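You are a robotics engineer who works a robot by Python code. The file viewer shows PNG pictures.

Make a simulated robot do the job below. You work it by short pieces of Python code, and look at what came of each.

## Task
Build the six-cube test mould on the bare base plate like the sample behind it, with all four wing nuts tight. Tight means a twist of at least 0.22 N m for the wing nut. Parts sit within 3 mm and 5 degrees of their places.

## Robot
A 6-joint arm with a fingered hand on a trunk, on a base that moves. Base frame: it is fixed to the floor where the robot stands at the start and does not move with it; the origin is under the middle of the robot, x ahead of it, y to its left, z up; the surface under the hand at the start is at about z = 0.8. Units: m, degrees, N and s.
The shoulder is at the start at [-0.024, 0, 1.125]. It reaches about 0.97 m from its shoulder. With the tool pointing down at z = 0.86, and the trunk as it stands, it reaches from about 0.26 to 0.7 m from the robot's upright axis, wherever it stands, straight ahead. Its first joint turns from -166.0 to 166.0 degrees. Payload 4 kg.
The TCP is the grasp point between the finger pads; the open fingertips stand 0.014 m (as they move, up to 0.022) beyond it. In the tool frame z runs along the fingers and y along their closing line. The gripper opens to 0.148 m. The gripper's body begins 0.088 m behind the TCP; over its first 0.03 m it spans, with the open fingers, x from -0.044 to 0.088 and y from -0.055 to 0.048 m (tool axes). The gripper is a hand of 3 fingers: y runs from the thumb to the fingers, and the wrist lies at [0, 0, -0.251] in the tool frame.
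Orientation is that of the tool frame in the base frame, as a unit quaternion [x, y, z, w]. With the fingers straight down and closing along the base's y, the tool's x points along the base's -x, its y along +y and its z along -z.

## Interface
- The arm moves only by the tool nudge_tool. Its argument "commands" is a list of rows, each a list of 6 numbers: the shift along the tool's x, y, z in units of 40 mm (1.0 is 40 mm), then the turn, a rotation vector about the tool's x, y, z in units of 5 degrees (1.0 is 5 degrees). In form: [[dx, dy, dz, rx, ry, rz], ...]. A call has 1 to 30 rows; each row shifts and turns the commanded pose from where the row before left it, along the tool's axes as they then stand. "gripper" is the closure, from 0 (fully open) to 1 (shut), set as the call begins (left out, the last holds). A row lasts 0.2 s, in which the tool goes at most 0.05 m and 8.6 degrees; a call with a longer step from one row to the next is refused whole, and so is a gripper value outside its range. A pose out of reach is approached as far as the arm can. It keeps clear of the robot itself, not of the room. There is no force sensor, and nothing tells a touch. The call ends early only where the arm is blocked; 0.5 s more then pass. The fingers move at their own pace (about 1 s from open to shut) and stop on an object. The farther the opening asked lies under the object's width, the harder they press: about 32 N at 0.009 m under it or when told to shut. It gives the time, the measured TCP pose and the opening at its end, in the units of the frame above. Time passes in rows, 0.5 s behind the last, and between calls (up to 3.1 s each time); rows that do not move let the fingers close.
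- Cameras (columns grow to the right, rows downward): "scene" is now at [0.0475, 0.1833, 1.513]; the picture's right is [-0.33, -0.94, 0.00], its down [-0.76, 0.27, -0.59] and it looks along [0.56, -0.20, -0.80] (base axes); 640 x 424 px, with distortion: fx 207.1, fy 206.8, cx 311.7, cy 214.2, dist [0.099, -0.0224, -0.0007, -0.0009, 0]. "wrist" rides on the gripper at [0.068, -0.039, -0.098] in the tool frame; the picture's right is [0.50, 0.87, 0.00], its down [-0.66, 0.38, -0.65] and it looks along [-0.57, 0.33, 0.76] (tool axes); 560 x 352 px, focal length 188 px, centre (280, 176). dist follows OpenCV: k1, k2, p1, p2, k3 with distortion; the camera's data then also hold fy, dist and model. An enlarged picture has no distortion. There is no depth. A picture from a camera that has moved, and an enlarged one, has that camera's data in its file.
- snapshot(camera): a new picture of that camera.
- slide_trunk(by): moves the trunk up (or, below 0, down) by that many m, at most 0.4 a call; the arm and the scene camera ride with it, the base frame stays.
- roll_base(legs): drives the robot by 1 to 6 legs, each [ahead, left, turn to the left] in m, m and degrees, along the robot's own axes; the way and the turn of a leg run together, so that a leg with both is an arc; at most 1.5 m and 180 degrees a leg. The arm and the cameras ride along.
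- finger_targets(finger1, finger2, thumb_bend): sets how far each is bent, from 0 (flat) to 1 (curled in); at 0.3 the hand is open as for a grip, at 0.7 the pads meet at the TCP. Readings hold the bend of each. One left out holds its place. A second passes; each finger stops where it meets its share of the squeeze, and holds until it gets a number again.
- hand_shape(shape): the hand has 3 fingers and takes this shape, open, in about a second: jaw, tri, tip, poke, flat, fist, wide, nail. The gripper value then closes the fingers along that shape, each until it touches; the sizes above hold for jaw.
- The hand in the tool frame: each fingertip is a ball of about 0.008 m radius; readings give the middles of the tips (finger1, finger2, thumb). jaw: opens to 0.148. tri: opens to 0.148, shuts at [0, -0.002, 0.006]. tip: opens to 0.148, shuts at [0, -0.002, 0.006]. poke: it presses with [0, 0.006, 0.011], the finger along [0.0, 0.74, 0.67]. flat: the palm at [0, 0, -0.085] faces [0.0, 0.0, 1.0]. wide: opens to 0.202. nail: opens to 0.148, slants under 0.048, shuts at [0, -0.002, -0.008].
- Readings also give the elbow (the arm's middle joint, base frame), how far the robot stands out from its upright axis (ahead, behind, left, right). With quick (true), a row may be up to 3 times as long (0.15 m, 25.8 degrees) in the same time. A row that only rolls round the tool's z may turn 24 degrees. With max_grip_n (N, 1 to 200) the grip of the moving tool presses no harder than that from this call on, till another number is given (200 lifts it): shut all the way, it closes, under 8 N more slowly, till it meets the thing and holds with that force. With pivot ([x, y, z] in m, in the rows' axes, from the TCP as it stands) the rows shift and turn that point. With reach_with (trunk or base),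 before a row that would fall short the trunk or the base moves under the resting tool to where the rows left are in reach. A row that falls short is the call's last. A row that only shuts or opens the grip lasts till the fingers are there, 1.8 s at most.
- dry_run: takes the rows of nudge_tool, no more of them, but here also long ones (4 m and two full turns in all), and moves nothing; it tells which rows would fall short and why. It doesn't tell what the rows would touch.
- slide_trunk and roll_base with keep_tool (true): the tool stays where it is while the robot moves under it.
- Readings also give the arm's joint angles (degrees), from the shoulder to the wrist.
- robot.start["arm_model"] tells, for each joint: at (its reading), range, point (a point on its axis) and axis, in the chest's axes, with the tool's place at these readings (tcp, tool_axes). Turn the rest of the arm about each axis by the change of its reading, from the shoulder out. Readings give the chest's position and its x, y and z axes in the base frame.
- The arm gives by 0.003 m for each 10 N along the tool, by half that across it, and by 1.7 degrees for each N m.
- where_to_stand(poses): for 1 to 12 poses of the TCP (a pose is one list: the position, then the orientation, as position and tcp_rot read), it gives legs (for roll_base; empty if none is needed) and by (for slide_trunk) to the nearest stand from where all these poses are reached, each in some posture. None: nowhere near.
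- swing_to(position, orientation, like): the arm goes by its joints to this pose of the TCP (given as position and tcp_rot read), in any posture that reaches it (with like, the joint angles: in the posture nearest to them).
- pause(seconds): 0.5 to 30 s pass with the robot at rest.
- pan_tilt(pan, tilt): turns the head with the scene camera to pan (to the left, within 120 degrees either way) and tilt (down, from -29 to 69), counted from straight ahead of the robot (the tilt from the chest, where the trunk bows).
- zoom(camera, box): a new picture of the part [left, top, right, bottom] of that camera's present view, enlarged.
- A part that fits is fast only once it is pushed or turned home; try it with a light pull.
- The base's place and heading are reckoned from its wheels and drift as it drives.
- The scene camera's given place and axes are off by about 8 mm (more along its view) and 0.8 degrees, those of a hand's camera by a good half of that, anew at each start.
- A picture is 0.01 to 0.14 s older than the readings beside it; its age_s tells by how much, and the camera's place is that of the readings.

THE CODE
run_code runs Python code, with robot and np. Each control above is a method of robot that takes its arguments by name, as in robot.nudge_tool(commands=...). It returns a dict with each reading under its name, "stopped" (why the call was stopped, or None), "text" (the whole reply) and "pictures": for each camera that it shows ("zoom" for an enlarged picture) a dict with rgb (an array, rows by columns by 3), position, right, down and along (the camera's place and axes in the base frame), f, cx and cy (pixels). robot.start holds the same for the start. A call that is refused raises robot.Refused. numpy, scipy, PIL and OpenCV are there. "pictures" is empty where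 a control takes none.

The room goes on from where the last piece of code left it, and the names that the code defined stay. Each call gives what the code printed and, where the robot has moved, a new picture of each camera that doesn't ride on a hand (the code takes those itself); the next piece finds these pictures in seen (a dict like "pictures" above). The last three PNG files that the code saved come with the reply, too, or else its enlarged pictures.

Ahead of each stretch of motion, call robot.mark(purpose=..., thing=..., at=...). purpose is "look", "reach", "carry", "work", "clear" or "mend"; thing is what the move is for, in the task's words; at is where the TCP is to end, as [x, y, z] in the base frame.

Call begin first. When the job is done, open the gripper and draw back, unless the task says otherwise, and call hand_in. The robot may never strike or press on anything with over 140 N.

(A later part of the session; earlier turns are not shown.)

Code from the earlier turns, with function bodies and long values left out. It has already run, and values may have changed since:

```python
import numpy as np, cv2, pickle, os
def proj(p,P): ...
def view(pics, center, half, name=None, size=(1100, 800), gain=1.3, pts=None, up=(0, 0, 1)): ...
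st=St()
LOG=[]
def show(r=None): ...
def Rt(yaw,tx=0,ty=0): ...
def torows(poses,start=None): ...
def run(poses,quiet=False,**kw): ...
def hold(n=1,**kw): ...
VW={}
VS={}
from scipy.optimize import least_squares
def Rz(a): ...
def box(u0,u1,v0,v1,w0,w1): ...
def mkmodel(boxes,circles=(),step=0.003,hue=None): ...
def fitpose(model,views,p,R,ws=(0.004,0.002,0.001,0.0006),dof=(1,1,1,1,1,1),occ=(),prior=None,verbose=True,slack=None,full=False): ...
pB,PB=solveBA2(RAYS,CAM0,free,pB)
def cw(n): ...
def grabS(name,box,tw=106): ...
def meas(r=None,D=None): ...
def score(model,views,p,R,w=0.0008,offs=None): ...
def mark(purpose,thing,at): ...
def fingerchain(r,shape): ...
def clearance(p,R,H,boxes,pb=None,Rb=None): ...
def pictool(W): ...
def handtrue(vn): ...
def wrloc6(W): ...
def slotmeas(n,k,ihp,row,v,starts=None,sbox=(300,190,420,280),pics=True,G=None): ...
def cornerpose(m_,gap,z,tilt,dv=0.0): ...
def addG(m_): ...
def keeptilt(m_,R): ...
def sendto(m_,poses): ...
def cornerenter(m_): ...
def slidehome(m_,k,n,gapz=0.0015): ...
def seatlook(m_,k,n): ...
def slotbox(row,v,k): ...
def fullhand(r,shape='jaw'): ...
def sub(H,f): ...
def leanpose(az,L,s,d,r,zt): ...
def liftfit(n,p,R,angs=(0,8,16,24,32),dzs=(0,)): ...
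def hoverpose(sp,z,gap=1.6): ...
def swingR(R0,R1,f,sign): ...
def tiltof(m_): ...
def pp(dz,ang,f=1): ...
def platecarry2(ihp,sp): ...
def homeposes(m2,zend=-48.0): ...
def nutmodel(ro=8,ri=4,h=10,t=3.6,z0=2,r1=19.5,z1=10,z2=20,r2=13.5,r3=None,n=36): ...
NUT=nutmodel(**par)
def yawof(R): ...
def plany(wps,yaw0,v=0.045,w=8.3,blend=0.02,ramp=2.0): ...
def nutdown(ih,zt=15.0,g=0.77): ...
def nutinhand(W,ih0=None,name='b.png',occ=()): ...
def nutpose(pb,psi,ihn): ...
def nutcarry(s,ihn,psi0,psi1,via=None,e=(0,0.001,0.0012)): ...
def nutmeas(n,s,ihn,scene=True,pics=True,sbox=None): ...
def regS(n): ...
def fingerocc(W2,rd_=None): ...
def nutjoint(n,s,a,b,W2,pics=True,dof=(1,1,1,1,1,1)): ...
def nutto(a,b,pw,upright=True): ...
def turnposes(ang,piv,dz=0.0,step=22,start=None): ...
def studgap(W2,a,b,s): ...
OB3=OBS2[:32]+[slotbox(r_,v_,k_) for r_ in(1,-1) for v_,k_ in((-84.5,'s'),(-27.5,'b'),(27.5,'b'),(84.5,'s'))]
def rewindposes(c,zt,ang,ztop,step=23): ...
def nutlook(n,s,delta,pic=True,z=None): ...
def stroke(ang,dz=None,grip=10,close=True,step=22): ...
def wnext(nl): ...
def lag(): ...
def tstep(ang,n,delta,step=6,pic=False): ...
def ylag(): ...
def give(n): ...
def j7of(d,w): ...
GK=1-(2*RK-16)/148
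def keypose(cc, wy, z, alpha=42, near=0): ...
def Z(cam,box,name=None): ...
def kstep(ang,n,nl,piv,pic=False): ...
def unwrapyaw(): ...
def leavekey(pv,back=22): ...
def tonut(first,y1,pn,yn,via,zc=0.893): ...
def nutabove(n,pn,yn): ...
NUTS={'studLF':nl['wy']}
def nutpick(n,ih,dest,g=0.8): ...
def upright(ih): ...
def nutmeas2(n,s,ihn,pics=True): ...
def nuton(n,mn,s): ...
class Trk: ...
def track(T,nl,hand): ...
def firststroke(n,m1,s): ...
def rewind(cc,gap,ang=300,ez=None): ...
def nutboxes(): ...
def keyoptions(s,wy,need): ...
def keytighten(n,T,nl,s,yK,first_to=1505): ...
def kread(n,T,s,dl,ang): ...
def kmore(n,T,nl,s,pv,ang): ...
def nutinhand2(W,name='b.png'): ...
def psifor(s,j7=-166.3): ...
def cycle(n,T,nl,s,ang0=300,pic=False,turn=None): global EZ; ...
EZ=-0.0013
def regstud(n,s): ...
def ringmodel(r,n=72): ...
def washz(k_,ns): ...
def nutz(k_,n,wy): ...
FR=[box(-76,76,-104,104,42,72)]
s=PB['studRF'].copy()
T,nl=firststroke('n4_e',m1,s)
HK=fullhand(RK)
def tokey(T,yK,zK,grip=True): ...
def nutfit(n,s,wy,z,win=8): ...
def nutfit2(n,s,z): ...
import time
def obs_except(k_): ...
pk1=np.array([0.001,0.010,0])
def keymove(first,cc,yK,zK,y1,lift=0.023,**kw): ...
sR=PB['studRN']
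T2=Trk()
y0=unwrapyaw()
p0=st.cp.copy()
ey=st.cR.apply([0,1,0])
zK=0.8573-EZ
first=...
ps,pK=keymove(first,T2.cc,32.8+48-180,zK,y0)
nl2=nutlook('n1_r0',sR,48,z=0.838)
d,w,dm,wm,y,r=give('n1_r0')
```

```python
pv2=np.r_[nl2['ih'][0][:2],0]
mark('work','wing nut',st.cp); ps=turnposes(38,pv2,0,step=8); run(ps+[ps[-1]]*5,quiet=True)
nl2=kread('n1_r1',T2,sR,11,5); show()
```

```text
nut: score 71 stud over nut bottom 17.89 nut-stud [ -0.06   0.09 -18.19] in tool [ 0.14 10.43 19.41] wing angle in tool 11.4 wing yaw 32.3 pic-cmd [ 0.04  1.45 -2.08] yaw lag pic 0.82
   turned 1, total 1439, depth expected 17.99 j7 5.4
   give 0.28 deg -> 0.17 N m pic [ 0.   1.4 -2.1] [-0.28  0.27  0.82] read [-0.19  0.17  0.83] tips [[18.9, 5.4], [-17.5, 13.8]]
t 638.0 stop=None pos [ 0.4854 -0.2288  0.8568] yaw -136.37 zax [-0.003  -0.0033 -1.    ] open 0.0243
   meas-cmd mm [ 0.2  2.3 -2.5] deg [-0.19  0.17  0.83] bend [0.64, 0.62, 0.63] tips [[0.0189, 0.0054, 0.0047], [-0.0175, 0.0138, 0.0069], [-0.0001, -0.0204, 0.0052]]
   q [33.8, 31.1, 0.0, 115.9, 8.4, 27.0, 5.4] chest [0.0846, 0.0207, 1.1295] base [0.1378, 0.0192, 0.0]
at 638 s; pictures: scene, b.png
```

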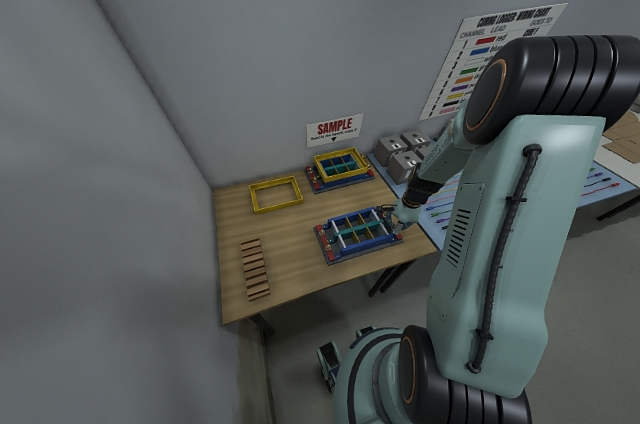

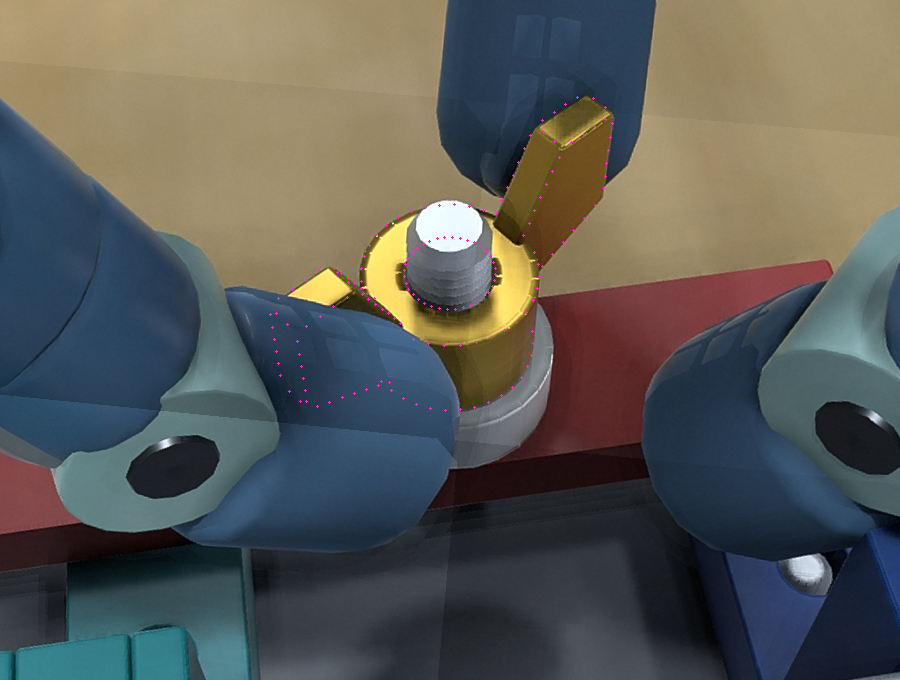

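```python
rows_=[]
for k_ in VW:
    if k_[:2]=='wn' and k_[2] in '1234' and VW[k_]['r']['time_s']>370:
        r=VW[k_]['r']; p,R=VW[k_]['cmd']; pm,Rm=meas(r,VW[k_]['D'])
        try:
            W2=wrloc6(cw(k_)); pt_,Rt_=pictool(W2); lp=np.degrees((Rt_*R.inv()).as_rotvec())[2]
        except Exception as e: lp=np.nan
        tp=np.array(r['fingertips'])[:,:2]*1e3
        rows_.append((k_,r['time_s'],yawof(R),r['joint angles'][6],np.degrees((Rm*R.inv()).as_rotvec())[2],lp,(tp[1,1]-tp[0,1])/2))
for x in rows_: print('%-10s t %.1f yaw %7.1f j7 %7.1f read %5.2f pic %5.2f defl %.1f'%x)
print([k_ for k_ in VW if VW[k_]['r']['time_s']>370 and k_[:2]!='wn'])
```

```text
wn3_c      t 381.8 yaw    71.9 j7  -149.5 read -0.14 pic -0.22 defl -0.9
wn3_d      t 382.6 yaw    72.0 j7  -158.9 read -0.19 pic -0.23 defl -0.9
wn3_e      t 383.7 yaw    72.0 j7  -158.9 read -0.19 pic -0.24 defl -0.9
wn3_f      t 384.6 yaw    72.0 j7  -158.9 read -0.19 pic -0.23 defl -0.9
wn3_g      t 385.7 yaw    72.0 j7  -158.4 read -0.19 pic -0.29 defl -0.7
wn3_h      t 388.0 yaw   -93.0 j7     5.6 read -0.20 pic -0.09 defl -0.5
wn3_i      t 390.3 yaw   107.0 j7   165.7 read -0.13 pic  0.08 defl -0.1
wn3_j      t 394.8 yaw    47.0 j7  -134.5 read -0.13 pic -0.11 defl 0.2
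wn3_k      t 399.1 yaw   107.0 j7   166.0 read -0.13 pic -0.17 defl 0.2
wn3_l      t 403.6 yaw    47.0 j7  -133.3 read -0.28 pic -0.20 defl -0.7
wn3_m      t 407.7 yaw   107.0 j7   166.1 read -0.54 pic -0.61 defl -0.5
wn3_n      t 412.2 yaw    53.4 j7  -140.4 read -0.09 pic -0.22 defl -0.6
wn3_o      t 416.6 yaw   107.0 j7   166.3 read -0.79 pic -0.48 defl 0.6
wn3_p      t 420.9 yaw    52.7 j7  -139.8 read -0.22 pic -0.23 defl 0.2
wn3_q      t 423.9 yaw  -122.3 j7    35.4 read -0.14 pic -0.03 defl -1.5
wn3_r      t 424.9 yaw  -142.3 j7    55.6 read -0.08 pic -0.18 defl -1.4
wn3_s0     t 425.9 yaw  -157.3 j7    69.8 read -0.16 pic -0.23 defl -0.1
wn3_s1     t 426.7 yaw  -172.3 j7    84.6 read -0.19 pic -0.13 defl 0.6
wn3_s2     t 427.5 yaw   172.7 j7    99.6 read -0.10 pic -0.08 defl 0.6
wn3_t0     t 428.3 yaw   160.7 j7   112.1 read  0.02 pic -0.15 defl 0.4
wn3_t1     t 429.2 yaw   148.7 j7   125.1 read -0.22 pic -0.20 defl 0.1
wn3_u0     t 430.1 yaw   134.7 j7   138.1 read  0.04 pic -0.06 defl -4.8
wn3_u1     t 431.0 yaw   120.7 j7   152.6 read  0.24 pic  0.13 defl -2.0
wn3_v      t 433.5 yaw  -114.5 j7    28.3 read -0.27 pic -0.21 defl -0.1
wn3_w0     t 434.8 yaw  -132.5 j7    46.5 read -0.23 pic -0.17 defl 1.5
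wn3_w1     t 435.5 yaw  -140.5 j7    54.7 read -0.22 pic -0.19 defl 2.8
wn3_x0     t 436.4 yaw  -149.5 j7    63.9 read  0.48 pic  0.47 defl 2.0
wn3_x1     t 437.1 yaw  -156.5 j7    71.7 read  0.05 pic  0.04 defl 1.6
wn3_y0     t 438.1 yaw  -168.5 j7    83.2 read  0.10 pic  0.24 defl 1.7
wn3_y1     t 439.0 yaw   179.5 j7    94.5 read  0.51 pic  0.35 defl 2.4
wn3_z0     t 439.9 yaw   167.5 j7   106.9 read  0.68 pic  0.53 defl 3.0
wn2_c      t 452.5 yaw    79.0 j7  -165.6 read -0.25 pic -0.35 defl 0.3
wn2_d1     t 453.6 yaw    79.0 j7  -165.3 read -0.25 pic -0.39 defl 0.3
wn2_d2     t 454.7 yaw    79.0 j7  -165.3 read -0.25 pic -0.41 defl 0.6
wn2_e      t 458.4 yaw   107.2 j7   166.3 read -0.17 pic -0.05 defl 1.1
wn2_f0a    t 462.7 yaw    66.0 j7  -151.9 read -0.27 pic -0.38 defl 0.3
wn2_f0b    t 467.2 yaw   107.2 j7   167.1 read -0.08 pic  0.09 defl -0.8
wn2_f1a    t 471.7 yaw    54.0 j7  -140.7 read -0.20 pic -0.11 defl 0.2
wn2_f1b    t 475.8 yaw   107.2 j7   167.3 read -0.17 pic -0.15 defl 0.2
wn2_f2a    t 480.2 yaw    53.5 j7  -140.1 read -0.05 pic -0.08 defl 1.2
wn2_f2b    t 484.6 yaw   107.2 j7   167.2 read -0.01 pic  0.06 defl 0.1
wn2_ga     t 488.4 yaw   -11.5 j7   -74.1 read -0.09 pic  0.10 defl -0.2
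wn2_gb     t 492.0 yaw   107.2 j7   165.9 read -0.08 pic -0.14 defl 1.7
wn2_k0     t 494.8 yaw   -85.6 j7    -1.5 read -0.19 pic -0.05 defl 0.0
wn2_k1     t 496.7 yaw  -142.9 j7    59.1 read  0.18 pic  0.26 defl 3.9
wn2_k2     t 498.0 yaw  -160.9 j7    76.0 read  0.79 pic  0.62 defl 2.3
wn2_k3     t 498.9 yaw  -173.9 j7    89.1 read  1.08 pic  0.93 defl 2.6
wn1_c      t 510.4 yaw    34.2 j7  -165.5 read  0.06 pic  0.20 defl -0.5
wn1_c2     t 511.1 yaw    34.2 j7  -164.8 read  0.06 pic  0.20 defl -0.5
wn1_d1     t 512.4 yaw    34.2 j7  -165.1 read  0.06 pic  0.16 defl 0.1
wn1_d2     t 513.4 yaw    34.2 j7  -165.2 read  0.06 pic  0.16 defl -0.1
wn1_e      t 517.3 yaw    62.5 j7   166.4 read -0.05 pic -0.08 defl -0.1
wn1_f0a    t 521.9 yaw     0.1 j7  -130.8 read  0.03 pic  0.21 defl -0.6
wn1_f0b    t 526.2 yaw    62.5 j7   165.9 read -0.21 pic -0.07 defl -0.2
wn1_f1a    t 530.4 yaw     8.3 j7  -139.1 read -0.16 pic  0.05 defl -0.2
wn1_f1b    t 534.7 yaw    62.5 j7   165.9 read  0.05 pic  0.04 defl 0.2
wn1_f2a    t 539.1 yaw     7.7 j7  -138.6 read  0.03 pic  0.13 defl 0.2
wn1_f2b    t 543.5 yaw    62.5 j7   165.9 read -0.21 pic -0.07 defl 0.6
wn1_ga     t 547.9 yaw    16.9 j7  -148.0 read  0.03 pic -0.00 defl -0.8
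wn1_gb     t 552.3 yaw    95.9 j7   133.5 read  1.57 pic  1.41 defl 1.0
wn1_gc     t 552.3 yaw    95.9 j7   133.5 read  1.57 pic  1.41 defl 1.0
wn1_gd     t 553.7 yaw   145.9 j7    83.0 read -0.20 pic -0.46 defl -5.1
wn1_k0     t 557.5 yaw  -104.2 j7   -29.7 read  0.15 pic  0.57 defl -0.1
wn1_k0b    t 557.5 yaw  -104.2 j7   -29.7 read  0.15 pic  0.56 defl -0.1
wn1_k0c    t 558.6 yaw   -96.2 j7   -35.9 read -0.12 pic  0.21 defl 0.2
wn1_k0d    t 559.8 yaw   -96.2 j7   -36.6 read -0.12 pic  0.36 defl 0.2
wn1_k1     t 561.2 yaw  -132.0 j7    -0.2 read  0.38 pic  0.44 defl 2.5
wn1_k2     t 562.1 yaw  -144.0 j7    12.3 read  0.69 pic  0.60 defl 5.0
wn1_m0     t 563.2 yaw  -116.0 j7   -15.7 read  0.23 pic  0.41 defl -0.3
wn1_m1     t 564.5 yaw  -135.1 j7     3.7 read  0.46 pic  0.58 defl 4.7
wn1_m2     t 565.2 yaw  -143.1 j7    11.0 read  0.84 pic  0.84 defl 6.6
wn1_m3     t 566.1 yaw  -151.1 j7    19.6 read  1.08 pic  0.99 defl 8.8
wn1_m5     t 567.4 yaw  -134.1 j7     1.7 read  1.20 pic  1.20 defl 3.1
wn1_m6     t 569.4 yaw  -134.1 j7     1.5 read  1.31 pic  1.36 defl 2.9
wn4_c      t 579.4 yaw    40.7 j7  -165.4 read -0.02 pic -0.05 defl -0.4
wn4_c2     t 579.9 yaw    40.7 j7  -165.2 read -0.02 pic -0.05 defl -0.4
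wn4_d1     t 581.0 yaw    40.7 j7  -165.2 read -0.02 pic -0.08 defl -0.4
wn4_d2     t 582.1 yaw    40.7 j7  -165.3 read -0.02 pic -0.10 defl -0.4
wn4_e      t 585.8 yaw    68.9 j7   166.4 read -0.15 pic -0.22 defl -0.4
wn4_fa     t 589.9 yaw     5.0 j7  -130.1 read  0.38 pic  0.32 defl -0.8
wn4_fb     t 594.1 yaw    68.9 j7   165.9 read -0.06 pic -0.06 defl -1.0
wn4_ga     t 598.5 yaw    13.0 j7  -137.9 read  0.32 pic  0.22 defl -0.9
wn4_gb     t 603.0 yaw    68.9 j7   166.0 read -0.31 pic -0.29 defl -0.0
wn4_ha     t 607.3 yaw    13.3 j7  -138.2 read -0.05 pic  0.03 defl 0.5
wn4_hb     t 611.8 yaw    68.9 j7   166.6 read -0.15 pic -0.05 defl 1.2
wn4_ia     t 615.3 yaw  -104.9 j7   -19.8 read -0.25 pic -0.26 defl -0.4
wn4_ib     t 618.4 yaw   103.1 j7   131.7 read -0.38 pic -0.20 defl 0.6
wn4_k0     t 622.1 yaw   -18.8 j7  -107.6 read  0.24 pic  0.25 defl -0.0
wn4_k1     t 624.5 yaw  -116.2 j7    -9.9 read  0.58 pic  0.47 defl 0.6
wn4_k2     t 627.0 yaw  -142.2 j7    17.2 read  0.33 pic  0.21 defl 0.7
wn4_k3     t 628.2 yaw  -166.2 j7    41.7 read  0.66 pic  0.38 defl 2.3
wn4_k4     t 629.3 yaw   175.8 j7    60.1 read  0.86 pic  0.72 defl 4.3
wn4_k5     t 630.0 yaw   163.8 j7    72.4 read  0.78 pic  0.60 defl 5.5
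wn4_k6     t 630.9 yaw   151.8 j7    83.7 read  0.76 pic  0.76 defl 7.8
wn4_k7     t 632.2 yaw   151.8 j7    84.3 read  0.17 pic  0.10 defl 2.2
wn1_r0     t 635.4 yaw   -99.2 j7   -33.5 read  0.32 pic  0.77 defl -0.3
wn1_r1     t 638.0 yaw  -137.2 j7     5.4 read  0.83 pic  0.82 defl 4.2
['n3_a', 'n3_b', 'n2_a', 'n2_b', 'n1_a', 'n1_b', 'n4_a', 'n4_b', 'n4_b2']
at 638 s; pictures: none, as the robot has not moved
```

```python
for p,R,r in LOG:
    if 559<r['time_s']<571 or 432<r['time_s']<441 or 494<r['time_s']<500:
        print('%.1f'%r['time_s'],'yaw %.1f'%yawof(R),r['bend'],np.round(np.array(r['fingertips'])[:,:2]*1e3,1).tolist(),r['opening'],r['text'][:90].replace('\n',' '))
print(st.r['text'])
```

```text
433.5 yaw -114.5 [0.63, 0.63, 0.63] [[18.4, 10.2], [-17.1, 10.0], [-0.3, -21.1]] 0.0259 time_s: 433.5 position: [0.5502, 0.0385, 0.8563] tcp_rot: [0.843, 0.537, -0.002, 0.001] op
434.8 yaw -132.5 [0.64, 0.63, 0.63] [[17.8, 8.5], [-17.1, 11.5], [-0.3, -21.1]] 0.026 time_s: 434.8 position: [0.5525, 0.0416, 0.8573] tcp_rot: [0.917, 0.399, -0.002, 0.0] open
435.5 yaw -140.5 [0.64, 0.62, 0.63] [[17.1, 8.0], [-17.4, 13.6], [-0.3, -21.1]] 0.0251 time_s: 435.5 position: [0.5533, 0.0433, 0.8574] tcp_rot: [0.942, 0.334, -0.001, -0.001] o
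436.4 yaw -149.5 [0.64, 0.62, 0.63] [[17.1, 8.0], [-17.8, 12.1], [-0.3, -21.1]] 0.0251 time_s: 436.4 position: [0.5551, 0.0436, 0.8562] tcp_rot: [0.964, 0.265, -0.002, 0.002] op
437.1 yaw -156.5 [0.64, 0.62, 0.63] [[17.1, 8.7], [-17.9, 11.9], [-0.3, -21.1]] 0.0255 time_s: 437.1 position: [0.5556, 0.043, 0.856] tcp_rot: [0.979, 0.202, -0.002, 0.002] open
438.1 yaw -168.5 [0.64, 0.62, 0.63] [[17.1, 8.7], [-19.2, 12.0], [-0.3, -21.1]] 0.0259 time_s: 438.1 position: [0.5577, 0.0442, 0.8561] tcp_rot: [0.995, 0.099, -0.002, 0.004] op
439.0 yaw 179.5 [0.64, 0.62, 0.63] [[18.2, 7.1], [-19.2, 12.0], [-0.3, -21.1]] 0.0257 time_s: 439.0 position: [0.56, 0.0442, 0.8569] tcp_rot: [1.0, -0.002, -0.001, 0.001] openi
439.9 yaw 167.5 [0.64, 0.62, 0.63] [[18.2, 7.1], [-17.8, 13.2], [-0.3, -21.1]] 0.0258 time_s: 439.9 position: [0.5612, 0.0435, 0.8561] tcp_rot: [0.994, -0.105, -0.003, 0.004] o
494.8 yaw -85.6 [0.64, 0.64, 0.63] [[17.3, 10.0], [-16.8, 10.0], [0.1, -20.0]] 0.0241 time_s: 494.8 position: [0.4831, 0.0354, 0.8573] tcp_rot: [0.682, 0.732, -0.004, -0.004] o
496.7 yaw -142.9 [0.64, 0.62, 0.63] [[17.3, 6.7], [-17.6, 14.4], [0.1, -20.0]] 0.0244 time_s: 496.7 position: [0.4871, 0.0438, 0.8564] tcp_rot: [0.948, 0.318, -0.003, 0.002] op
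498.0 yaw -160.9 [0.64, 0.62, 0.63] [[17.2, 8.0], [-19.3, 12.7], [0.1, -20.0]] 0.0248 time_s: 498.0 position: [0.4912, 0.0436, 0.856] tcp_rot: [0.985, 0.171, -0.002, 0.0] openi
498.9 yaw -173.9 [0.64, 0.62, 0.63] [[18.5, 7.7], [-18.7, 13.0], [0.1, -20.0]] 0.0239 time_s: 498.9 position: [0.4944, 0.0432, 0.8564] tcp_rot: [0.998, 0.061, -0.004, 0.003] op
559.8 yaw -96.2 [0.63, 0.63, 0.65] [[18.3, 9.5], [-18.3, 10.0], [-0.6, -17.5]] 0.0179 time_s: 559.8 position: [0.4795, -0.2356, 0.8572] tcp_rot: [0.746, 0.666, -0.001, -0.001] 
561.2 yaw -132.0 [0.63, 0.62, 0.65] [[19.3, 7.9], [-18.6, 12.8], [-0.6, -17.5]] 0.0164 time_s: 561.2 position: [0.483, -0.23, 0.8567] tcp_rot: [0.913, 0.408, -0.002, -0.001] ope
562.1 yaw -144.0 [0.64, 0.61, 0.65] [[20.3, 4.2], [-18.9, 14.2], [-0.6, -17.5]] 0.0142 time_s: 562.1 position: [0.4842, -0.2293, 0.8559] tcp_rot: [0.95, 0.313, -0.002, 0.0] open
563.2 yaw -116.0 [0.64, 0.64, 0.65] [[16.0, 9.2], [-15.4, 8.6], [0.2, -18.5]] 0.0188 time_s: 563.2 position: [0.4814, -0.2329, 0.8563] tcp_rot: [0.848, 0.53, -0.004, -0.001] o
564.5 yaw -135.1 [0.65, 0.63, 0.65] [[17.1, 3.3], [-17.2, 12.7], [0.2, -18.5]] 0.0205 time_s: 564.5 position: [0.483, -0.231, 0.857] tcp_rot: [0.923, 0.384, -0.006, 0.001] open
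565.2 yaw -143.1 [0.66, 0.62, 0.65] [[17.8, 1.4], [-17.0, 14.7], [0.2, -18.5]] 0.0201 time_s: 565.2 position: [0.4847, -0.2303, 0.856] tcp_rot: [0.947, 0.322, -0.002, 0.001] op
566.1 yaw -151.1 [0.66, 0.62, 0.65] [[18.0, -0.5], [-16.1, 17.0], [0.2, -18.5]] 0.0196 time_s: 566.1 position: [0.4841, -0.2283, 0.8567] tcp_rot: [0.966, 0.257, -0.003, 0.003] o
567.4 yaw -134.1 [0.64, 0.63, 0.65] [[18.3, 4.5], [-17.5, 10.7], [0.2, -18.5]] 0.0203 time_s: 567.4 position: [0.4825, -0.2311, 0.8579] tcp_rot: [0.917, 0.398, -0.003, 0.002] o
569.4 yaw -134.1 [0.65, 0.64, 0.65] [[18.3, 4.5], [-17.2, 10.2], [0.2, -18.5]] 0.0203 time_s: 569.4 position: [0.483, -0.2315, 0.8577] tcp_rot: [0.917, 0.399, -0.003, 0.002] op
570.7 yaw -107.1 [0.62, 0.7, 0.65] [[10.4, 23.6], [-12.0, -2.3], [0.2, -18.5]] 0.0198 time_s: 570.7 position: [0.4822, -0.2363, 0.8766] tcp_rot: [0.806, 0.592, -0.002, -0.001] 
time_s: 638.0
position: [0.4827, -0.2294, 0.8568]
tcp_rot: [0.929, 0.37, -0.002, 0.001]
opening: 0.0243
shape: jaw
bend: [0.64, 0.62, 0.63]
fingertips: [[0.0189, 0.0054, 0.0047], [-0.0175, 0.0138, 0.0069], [-0.0001, -0.0204, 0.0052]]
joint angles: [33.8, 31.1, 0.0, 115.9, 8.4, 27.0, 5.4]
elbow: [0.3398, -0.1049, 1.3971]
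joints allow a turn about the tool's z of: [160.0, -180.0]
trunk travel left (down, up): [-0.275, 0.042]
robot x, y, heading: [0.1378, 0.0192, 0.0]
stands out: [0.407, 0.278, 0.353, 0.312]
chest position: [0.0846, 0.0207, 1.1295]
chest axes: [[0.9912, -0.0036, -0.1322], [0.0036, 1.0, -0.0001], [0.1322, -0.0004, 0.9912]]
head pan, tilt: [-19.5, 53.5]
at 638 s; pictures: none, as the robot has not moved
```

```python
mark('work','wing nut',st.cp); hold(6,quiet=True)
nl2=kread('n1_r2',T2,sR,12,2); show()
```

```text
nut: score 73 stud over nut bottom 17.79 nut-stud [ -0.2   -0.   -18.29] in tool [-0.39 10.46 19.43] wing angle in tool 11.6 wing yaw 32.5 pic-cmd [ 0.18  1.66 -2.15] yaw lag pic 1.32
   turned -0, total 1438, depth expected 17.99 j7 4.9
   give 0.71 deg -> 0.42 N m pic [ 0.2  1.7 -2.1] [-0.21  0.24  1.32] read [-0.23  0.28  1.19] tips [[19.2, 5.7], [-19.2, 13.5]]
t 639.7 stop=None pos [ 0.4856 -0.2285  0.8568] yaw -136.01 zax [-0.0048 -0.0041 -1.    ] open 0.0242
   meas-cmd mm [ 0.4  2.6 -2.5] deg [-0.23  0.28  1.19] bend [0.64, 0.62, 0.63] tips [[0.0192, 0.0057, 0.0062], [-0.0192, 0.0135, 0.0069], [-0.0001, -0.0204, 0.0052]]
   q [33.7, 31.1, 0.0, 115.9, 8.4, 27.0, 4.9] chest [0.0847, 0.0208, 1.1295] base [0.1378, 0.0192, 0.0]
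at 640 s; pictures: scene, b.png
```

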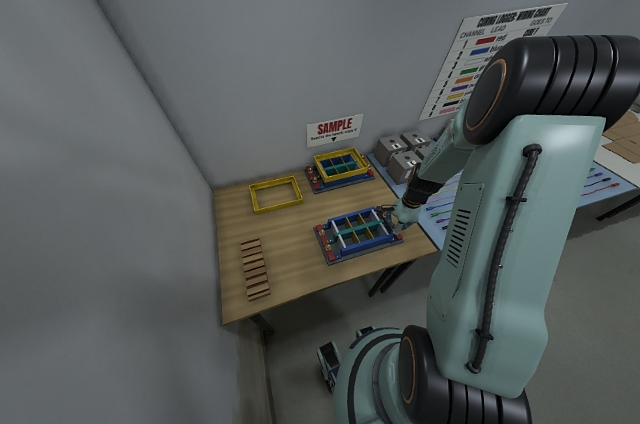

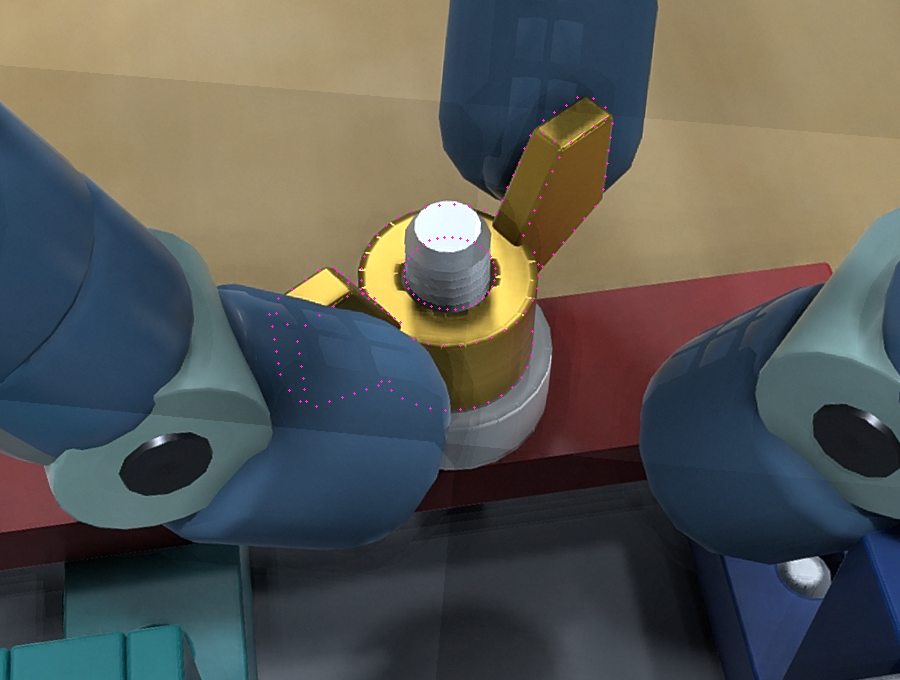

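```python
first,y1=leavekey(pv2,back=24); first[-1]=(first[-1][0]+[0,0,0.002],first[-1][1])
yK=157.5+48-180; T.cc=s[:2]+[0.0004,-0.0007]
ps,pK=keymove(first,T.cc,yK,zK,y1); print(y1,yK,len(ps))
mark('mend','wing nut',pK); r=run(ps[:-3],quick=True,gripper=GK)
tp=np.array(r['fingertips'])[:,:2]*1e3; dev=np.abs(tp-[[17.3,10],[-17.3,10],[0,-20]]).max(); print('tips off by',dev)
if dev<2.5:
    run(ps[-3:],quiet=True); nl=nutlook('n4_r0',s,48,z=0.838); track(T,nl,0); d,w,dm,wm,y,r=give('n4_r0'); T.lag0=(w[2]+wm[2])/2; print('free lag',T.lag0,d,w,wm)
```

```text
-110.19999999999999 25.5 15
t 642.6 stop=None pos [ 0.563  -0.2456  0.8792] yaw 25.49 zax [-0.0015 -0.0024 -1.    ] open 0.0243
   meas-cmd mm [-1.1  1.8 -3.1] deg [-0.14  0.09 -0.01] bend [0.64, 0.63, 0.63] tips [[0.0166, 0.0111, 0.0056], [-0.0162, 0.0097, 0.0058], [-0.0001, -0.0204, 0.0052]]
   q [30.7, 35.4, 0.0, 99.9, 6.0, 38.3, -150.7] chest [0.0846, 0.0208, 1.1295] base [0.1377, 0.0192, 0.0]
tips off by 1.1000000000000014
nut: score 88 stud over nut bottom 18.10 nut-stud [  0.05  -0.14 -17.8 ] in tool [ 0.38  8.78 19.26] wing angle in tool 47.8 wing yaw 157.9 pic-cmd [-1.37  1.39 -1.85] yaw lag pic 0.12
   turned 0, total 1497, depth expected 18.20 j7 -151.0
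free lag 0.05449828705878773 [-1.37154631  1.39225075 -1.852354  ] [0.01875376 0.15722703 0.11661774] [-0.16264564  0.19790671 -0.00762116]
at 644 s; pictures: scene, b.png
```

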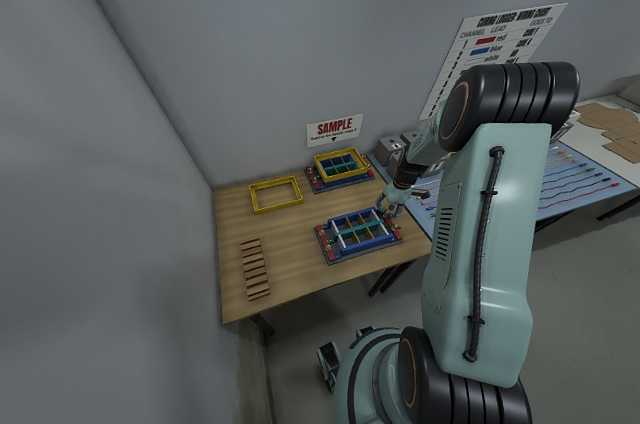

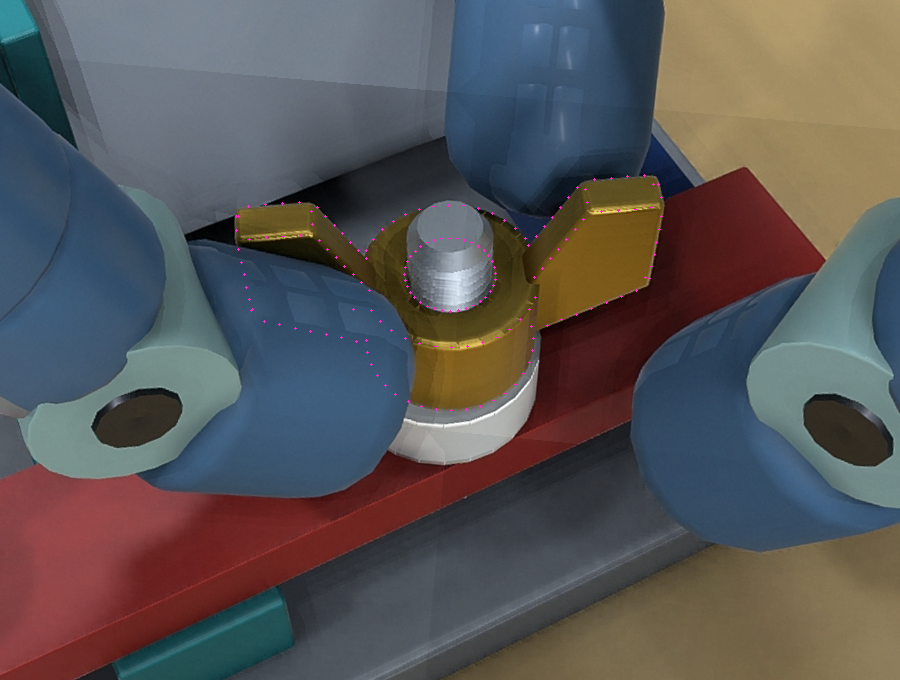

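```python
pv=np.array([0.0012,0.0099,0]); sh=st.cR.apply(np.r_[nl['ih'][0][:2]-pv[:2],0])
mark('work','wing nut',st.cp); ps=turnposes(38,pv,0,step=8,start=(st.cp+sh,st.cR)); run(ps+[ps[-1]]*10,quiet=True)
nl=kread('n4_r1',T,s,13,5); show()
```

```text
nut: score 93 stud over nut bottom 18.15 nut-stud [ -0.1    0.11 -18.1 ] in tool [ 0.63 10.52 19.54] wing angle in tool 17.9 wing yaw 150.6 pic-cmd [-2.12  1.06 -1.89] yaw lag pic 1.00
   turned 7, total 1504, depth expected 18.22 j7 -115.1
   give 1.00 deg -> 0.59 N m pic [-2.1  1.1 -1.9] [ 0.2  -0.06  1.  ] read [0.13 0.1  1.11] tips [[17.9, 8.1], [-19.3, 12.1]]
t 647.3 stop=None pos [ 0.5574 -0.2483  0.8576] yaw -11.39 zax [-0.0018  0.0022 -1.    ] open 0.0247
   meas-cmd mm [-1.6  1.4 -1.7] deg [0.13 0.1  1.11] bend [0.64, 0.62, 0.63] tips [[0.0179, 0.0081, 0.0061], [-0.0193, 0.0121, 0.0067], [-0.0001, -0.0204, 0.0052]]
   q [31.2, 37.5, 0.0, 100.8, 6.9, 35.5, -115.1] chest [0.0843, 0.0207, 1.1295] base [0.1377, 0.0192, 0.0]
at 647 s; pictures: scene, b.png
```

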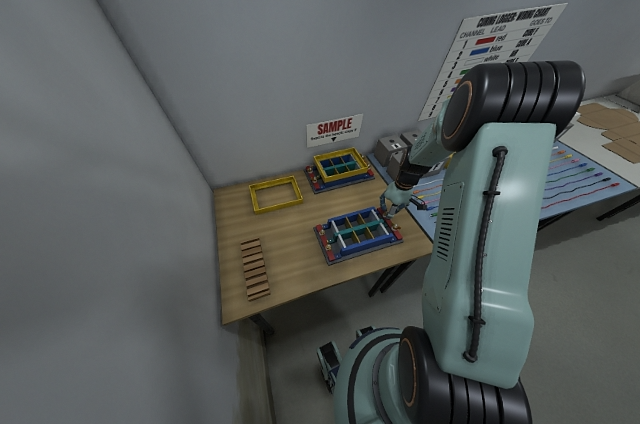

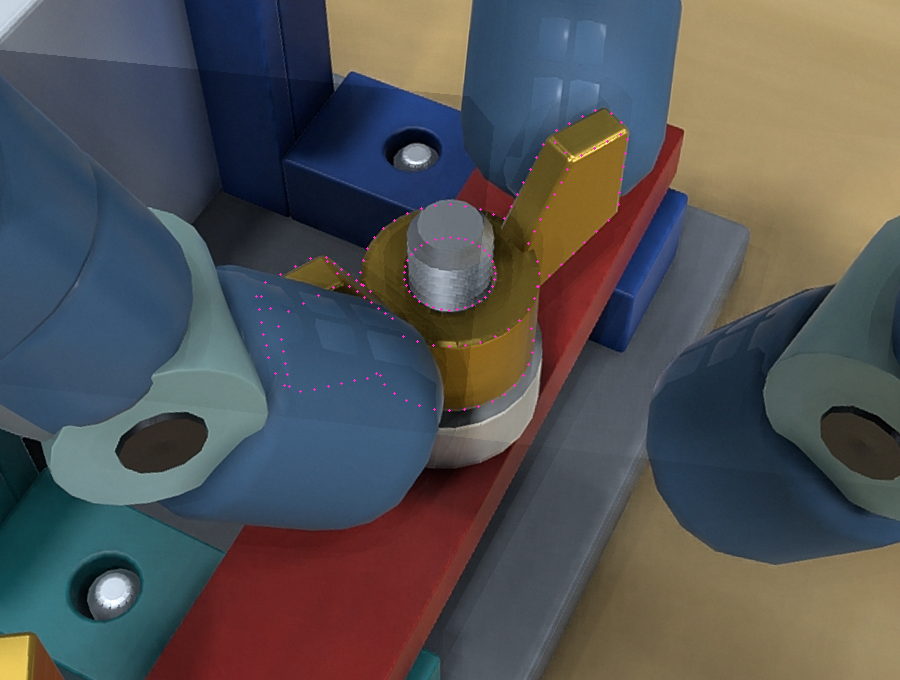

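```python
NUTS['studRF']=150.6
print(FR)
S0=grabS('fr0',[235,130,420,280],tw=80)
view(S0,[0.827,0.153,0.815],0.15,'a.png',size=(1300,900)); view(S0,[0.867,-0.170,0.86],0.17,'b.png',size=(1300,900));
```

```text
[(array([-0.076, -0.104,  0.042]), array([0.076, 0.104, 0.072]))]
at 647 s; pictures: a.png, b.png
```

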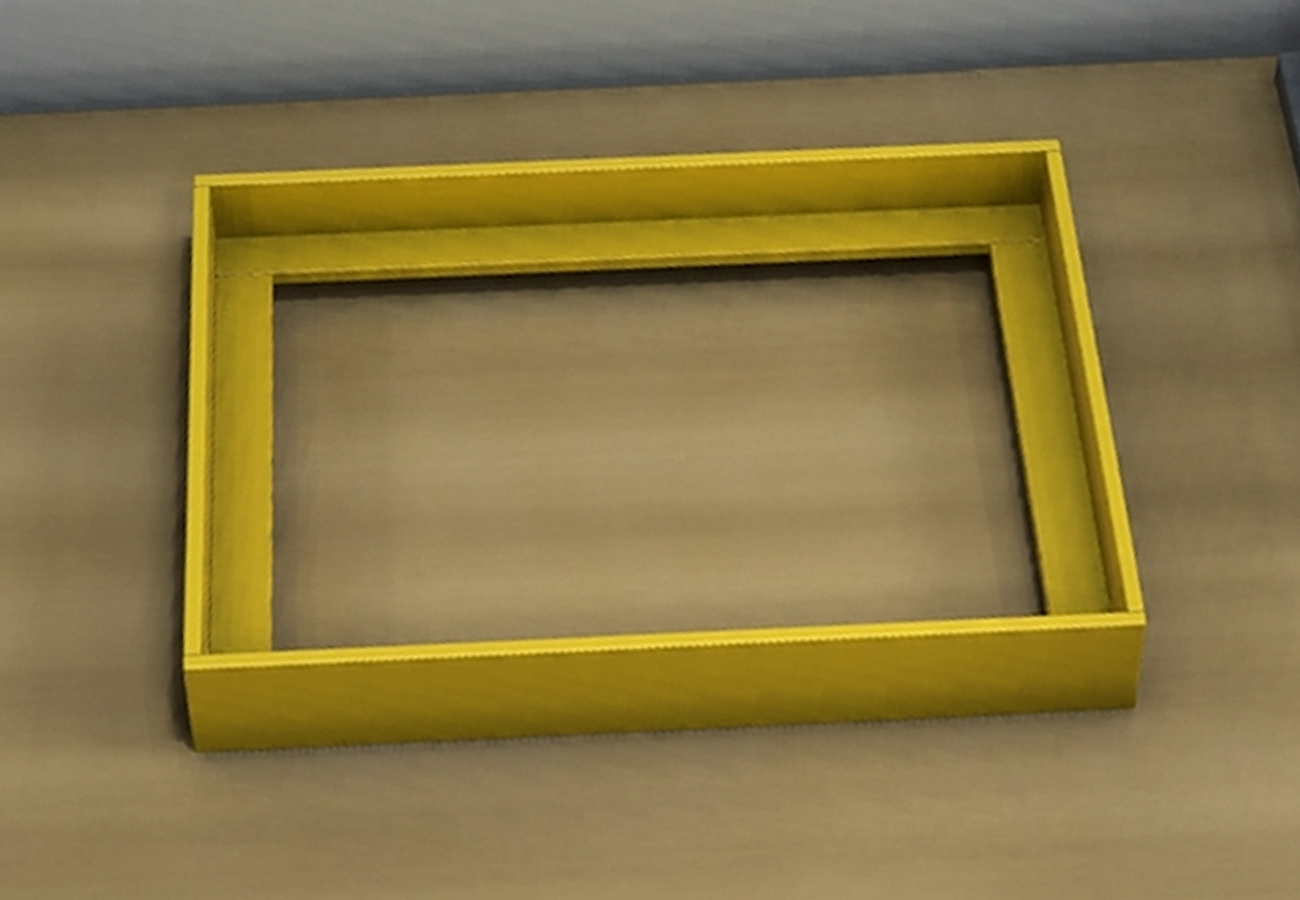

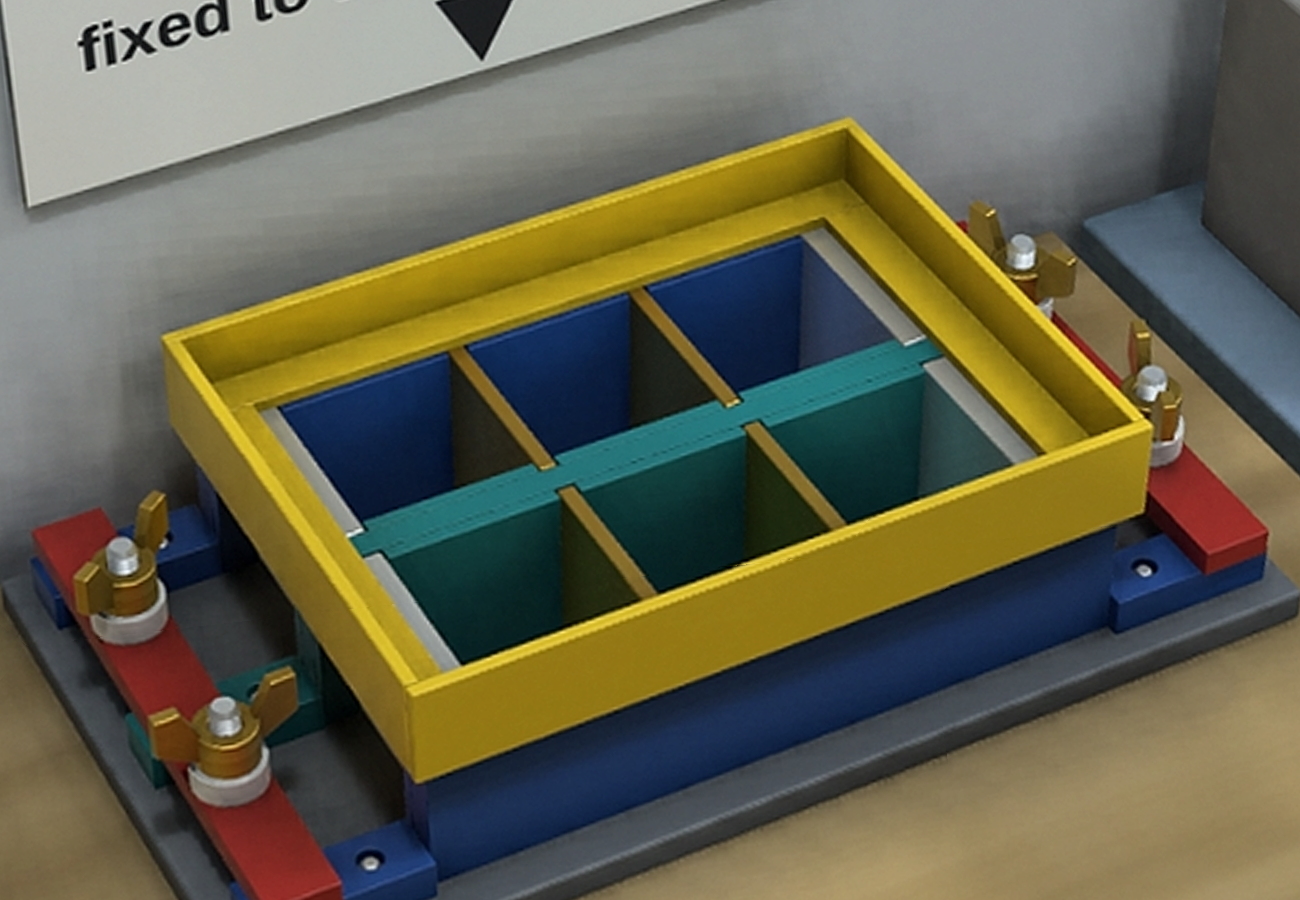

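```python
VS['sfr0']=VS['fr0']; S0r=regS('fr0')
va=view(S0,[0.827,0.153,0.815],0.15,size=(1300,900))
def framem(a,b,t,h,z0,z1,ia,ib,step=0.004):
    B=[box(-a,-a+t,-b,b,0,h),box(a-t,a,-b,b,0,h),box(-a,a,-b,-b+t,0,h),box(-a,a,b-t,b,0,h),
       box(-a,-ia,-b,b,z0,z1),box(ia,a,-b,b,z0,z1),box(-a,a,-b,-ib,z0,z1),box(-a,a,ib,b,z0,z1)]
    return mkmodel(B,step=step)
px=np.array([(195,176),(1058,141),(1144,622),(184,668),(196,751),(1136,706),(274,275),(989,244),(274,284),(990,255),(216,238),(1039,205),(210,186),(1045,153),(1127,611),(201,655)],float)
def pts(x):
    cx_,cy_,yw,a,b,t,h,z0,z1,ia,ib=x
    L=np.array([(a,b,h),(a,-b,h),(-a,-b,h),(-a,b,h),(-a,b,0),(-a,-b,0),(ia,ib,z1),(ia,-ib,z1),(ia,ib,z0),(ia,-ib,z0),(a-t,b-t,z1),(a-t,-b+t,z1),(a-t,b-t,h),(a-t,-b+t,h),(-a+t,-b+t,h),(-a+t,b-t,h)])/1e3
    return np.array([cx_/1e3,cy_/1e3,0.8])+Rz(yw).apply(L)
sol=least_squares(lambda x:(proj(va,pts(x))-px).ravel(),[827,153,0,76,104,3,30,8,12,58,86]); print(np.round(sol.x,2),np.round(sol.fun,1)); print('cam shift',S0r[0]['position']-S0[0]['position'])
```

```text
[833.34 153.22  -1.15  76.29 104.44   3.63  28.91   7.85  11.22  59.5   86.86] [ 0.   0.5  0.   0.   1.8  1.5  0.7 -0.5 -0.4 -0.7 -1.7  0.5 -1.  -0.3  0.4  0.6 -0.   0.5 -1.4 -0.6 -0.3  0.7  0.9 -0.7 -0.   0.4 -0.  -1.   0.   0.5  0.8
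 -1.2]
cam shift [ 0.00019575 -0.00032     0.        ]
at 647 s; pictures: none, as the robot has not moved
```

```python
bs=np.array([r['robot x, y, heading'] for _,_,r in LOG if 'robot x, y, heading' in r]); print(np.unique(np.round(bs,2),axis=0))
print([(k_,VS[k_]['r']['opening'],VS[k_]['r'].get('shape'),np.round(VS[k_]['r']['position'],2).tolist()) for k_ in VS if VS[k_]['r']['opening']>0.085])
print([(k_,VW[k_]['r']['opening'],VW[k_]['r'].get('shape')) for k_ in VW if VW[k_]['r']['opening']>0.085])
for p,R,r in LOG[-1:]+LOG[:3]: print(r['stands out'],r['robot x, y, heading'])
```

```text
[[ 0.   -0.   -0.  ]
 [ 0.14  0.02  0.  ]
 [ 0.15  0.02 -0.1 ]
 [ 0.22  0.02  0.1 ]
 [ 0.22  0.02  0.2 ]]
[('s0', 0.1476, 'jaw', [0.43, 0.17, 1.03]), ('s34', 0.1004, 'fingers', [0.79, 0.34, 0.87]), ('s35', 0.1004, 'fingers', [0.79, 0.34, 0.87])]
[('w0', 0.1476, 'jaw'), ('w34', 0.1004, 'fingers'), ('w36', 0.0896, 'fingers'), ('w40', 0.0876, 'fingers'), ('B_s2', 0.0971, 'fingers'), ('B_s3', 0.0953, 'fingers')]
[0.48, 0.278, 0.353, 0.332] [0.1377, 0.0192, 0.0]
[0.465, 0.278, 0.353, 0.26] [0.0034, -0.0033, -0.0]
[0.462, 0.278, 0.353, 0.26] [0.0034, -0.0033, -0.0]
[0.464, 0.278, 0.353, 0.26] [0.0034, -0.0033, -0.0]
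at 647 s; pictures: none, as the robot has not moved
```

```python
for r_ in(20,50,65,75,82): print(r_,np.round(fingerchain(r_,'jaw'),1).tolist())
s0=VS['s0']; print(s0.keys(),len(s0['pics']),s0['r']['position'],s0['r']['tcp_rot'])
try:
    view(s0['pics'],np.array(s0['r']['position'])+[0,0,0.04],0.16,'a.png',size=(1100,800))
except Exception as e: print(e)
w0=VW['w0']; print(len(w0['pics']))
try:
    view(w0['pics'],np.array(w0['r']['position'])+[0,0,0.02],0.16,'b.png',size=(1100,800))
except Exception as e: print(e)
pF=np.array([0.8335,0.153,0.8]); YF=-1.15
for yw,dv in((0,-0.018),(180,0.018)):
    for z in(0.825,0.88):
        tp=pF+Rz(YF).apply([0,dv,z-0.8]); Q,t=st.D
        ps=[(st.cp+[0,0,0.05],st.cR),(np.array([0.65,0,0.92]),Rt(yw/2)),(tp,Rt(yw+YF))]
        print(yw,z,robot.dry_run(commands=torows(ps))['text'])
```

```text
20 [[20.0, 6.0], [30.6, -13.7], [51.3, -39.6], [38.0, -92.0]]
50 [[50.0, 6.0], [55.2, -15.2], [67.1, -44.9], [38.0, -92.0]]
65 [[65.0, 6.0], [66.8, -15.6], [72.2, -47.3], [38.0, -92.0]]
75 [[75.0, 6.0], [74.6, -15.8], [75.6, -48.9], [38.0, -92.0]]
82 [[82.0, 6.0], [80.0, -16.0], [78.0, -50.0], [38.0, -92.0]]
dict_keys(['pics', 'r', 'D']) 9 [0.4265, 0.1706, 1.0329] [0.0, 1.0, 0.0, 0.001]
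49
0 0.825 would fall short: row 3 (row 3: the arm is stretched; short by 0.006 m and 0.0 degrees; no clear posture reaches the last pose from here; it does with the base 0.1 m ahead and 0.0 to the left; it does with the tool turned by [0.0, -15.0, 0.0] degrees about the base axes; with reach_with the robot looks for a place from which the rows are in reach)
fingertips at the last pose, as now bent (base frame): [[0.812, 0.144, 0.814], [0.849, 0.147, 0.813], [0.83, 0.115, 0.814]]
0 0.88 would fall short: row 3 (row 3: the arm is stretched; short by 0.005 m and 0.0 degrees; no clear posture reaches the last pose from here; it does with the base 0.1 m ahead and 0.0 to the left; it does with the tool turned by [0.0, -15.0, 0.0] degrees about the base axes; with reach_with the robot looks for a place from which the rows are in reach)
fingertips at the last pose, as now bent (base frame): [[0.813, 0.144, 0.869], [0.85, 0.147, 0.868], [0.83, 0.115, 0.869]]
180 0.825 would fall short: row 2, 3 (row 2: joint 6 at its end (1 is at the shoulder); short by 0.028 m and 12.0 degrees; no clear posture reaches the last pose from here; it does with the base 0.1 m ahead and 0.0 to the left; it does with the tool turned by [21.0, -22.0, 0.0] degrees about the base axes; with reach_with the robot looks for a place from which the rows are in reach)
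fingertips at the last pose, as now bent (base frame): [[0.849, 0.163, 0.814], [0.812, 0.16, 0.813], [0.831, 0.191, 0.814]]
180 0.88 would fall short: row 2, 3 (row 2: joint 6 at its end (1 is at the shoulder); short by 0.028 m and 12.0 degrees; no clear posture reaches the last pose from here; it does with the base 0.1 m ahead and 0.0 to the left; it does with the tool turned by [0.0, -15.0, 0.0] degrees about the base axes; with reach_with the robot looks for a place from which the rows are in reach)
fingertips at the last pose, as now bent (base frame): [[0.849, 0.163, 0.869], [0.812, 0.16, 0.868], [0.832, 0.191, 0.869]]
at 647 s; pictures: scene, a.png, b.png
```

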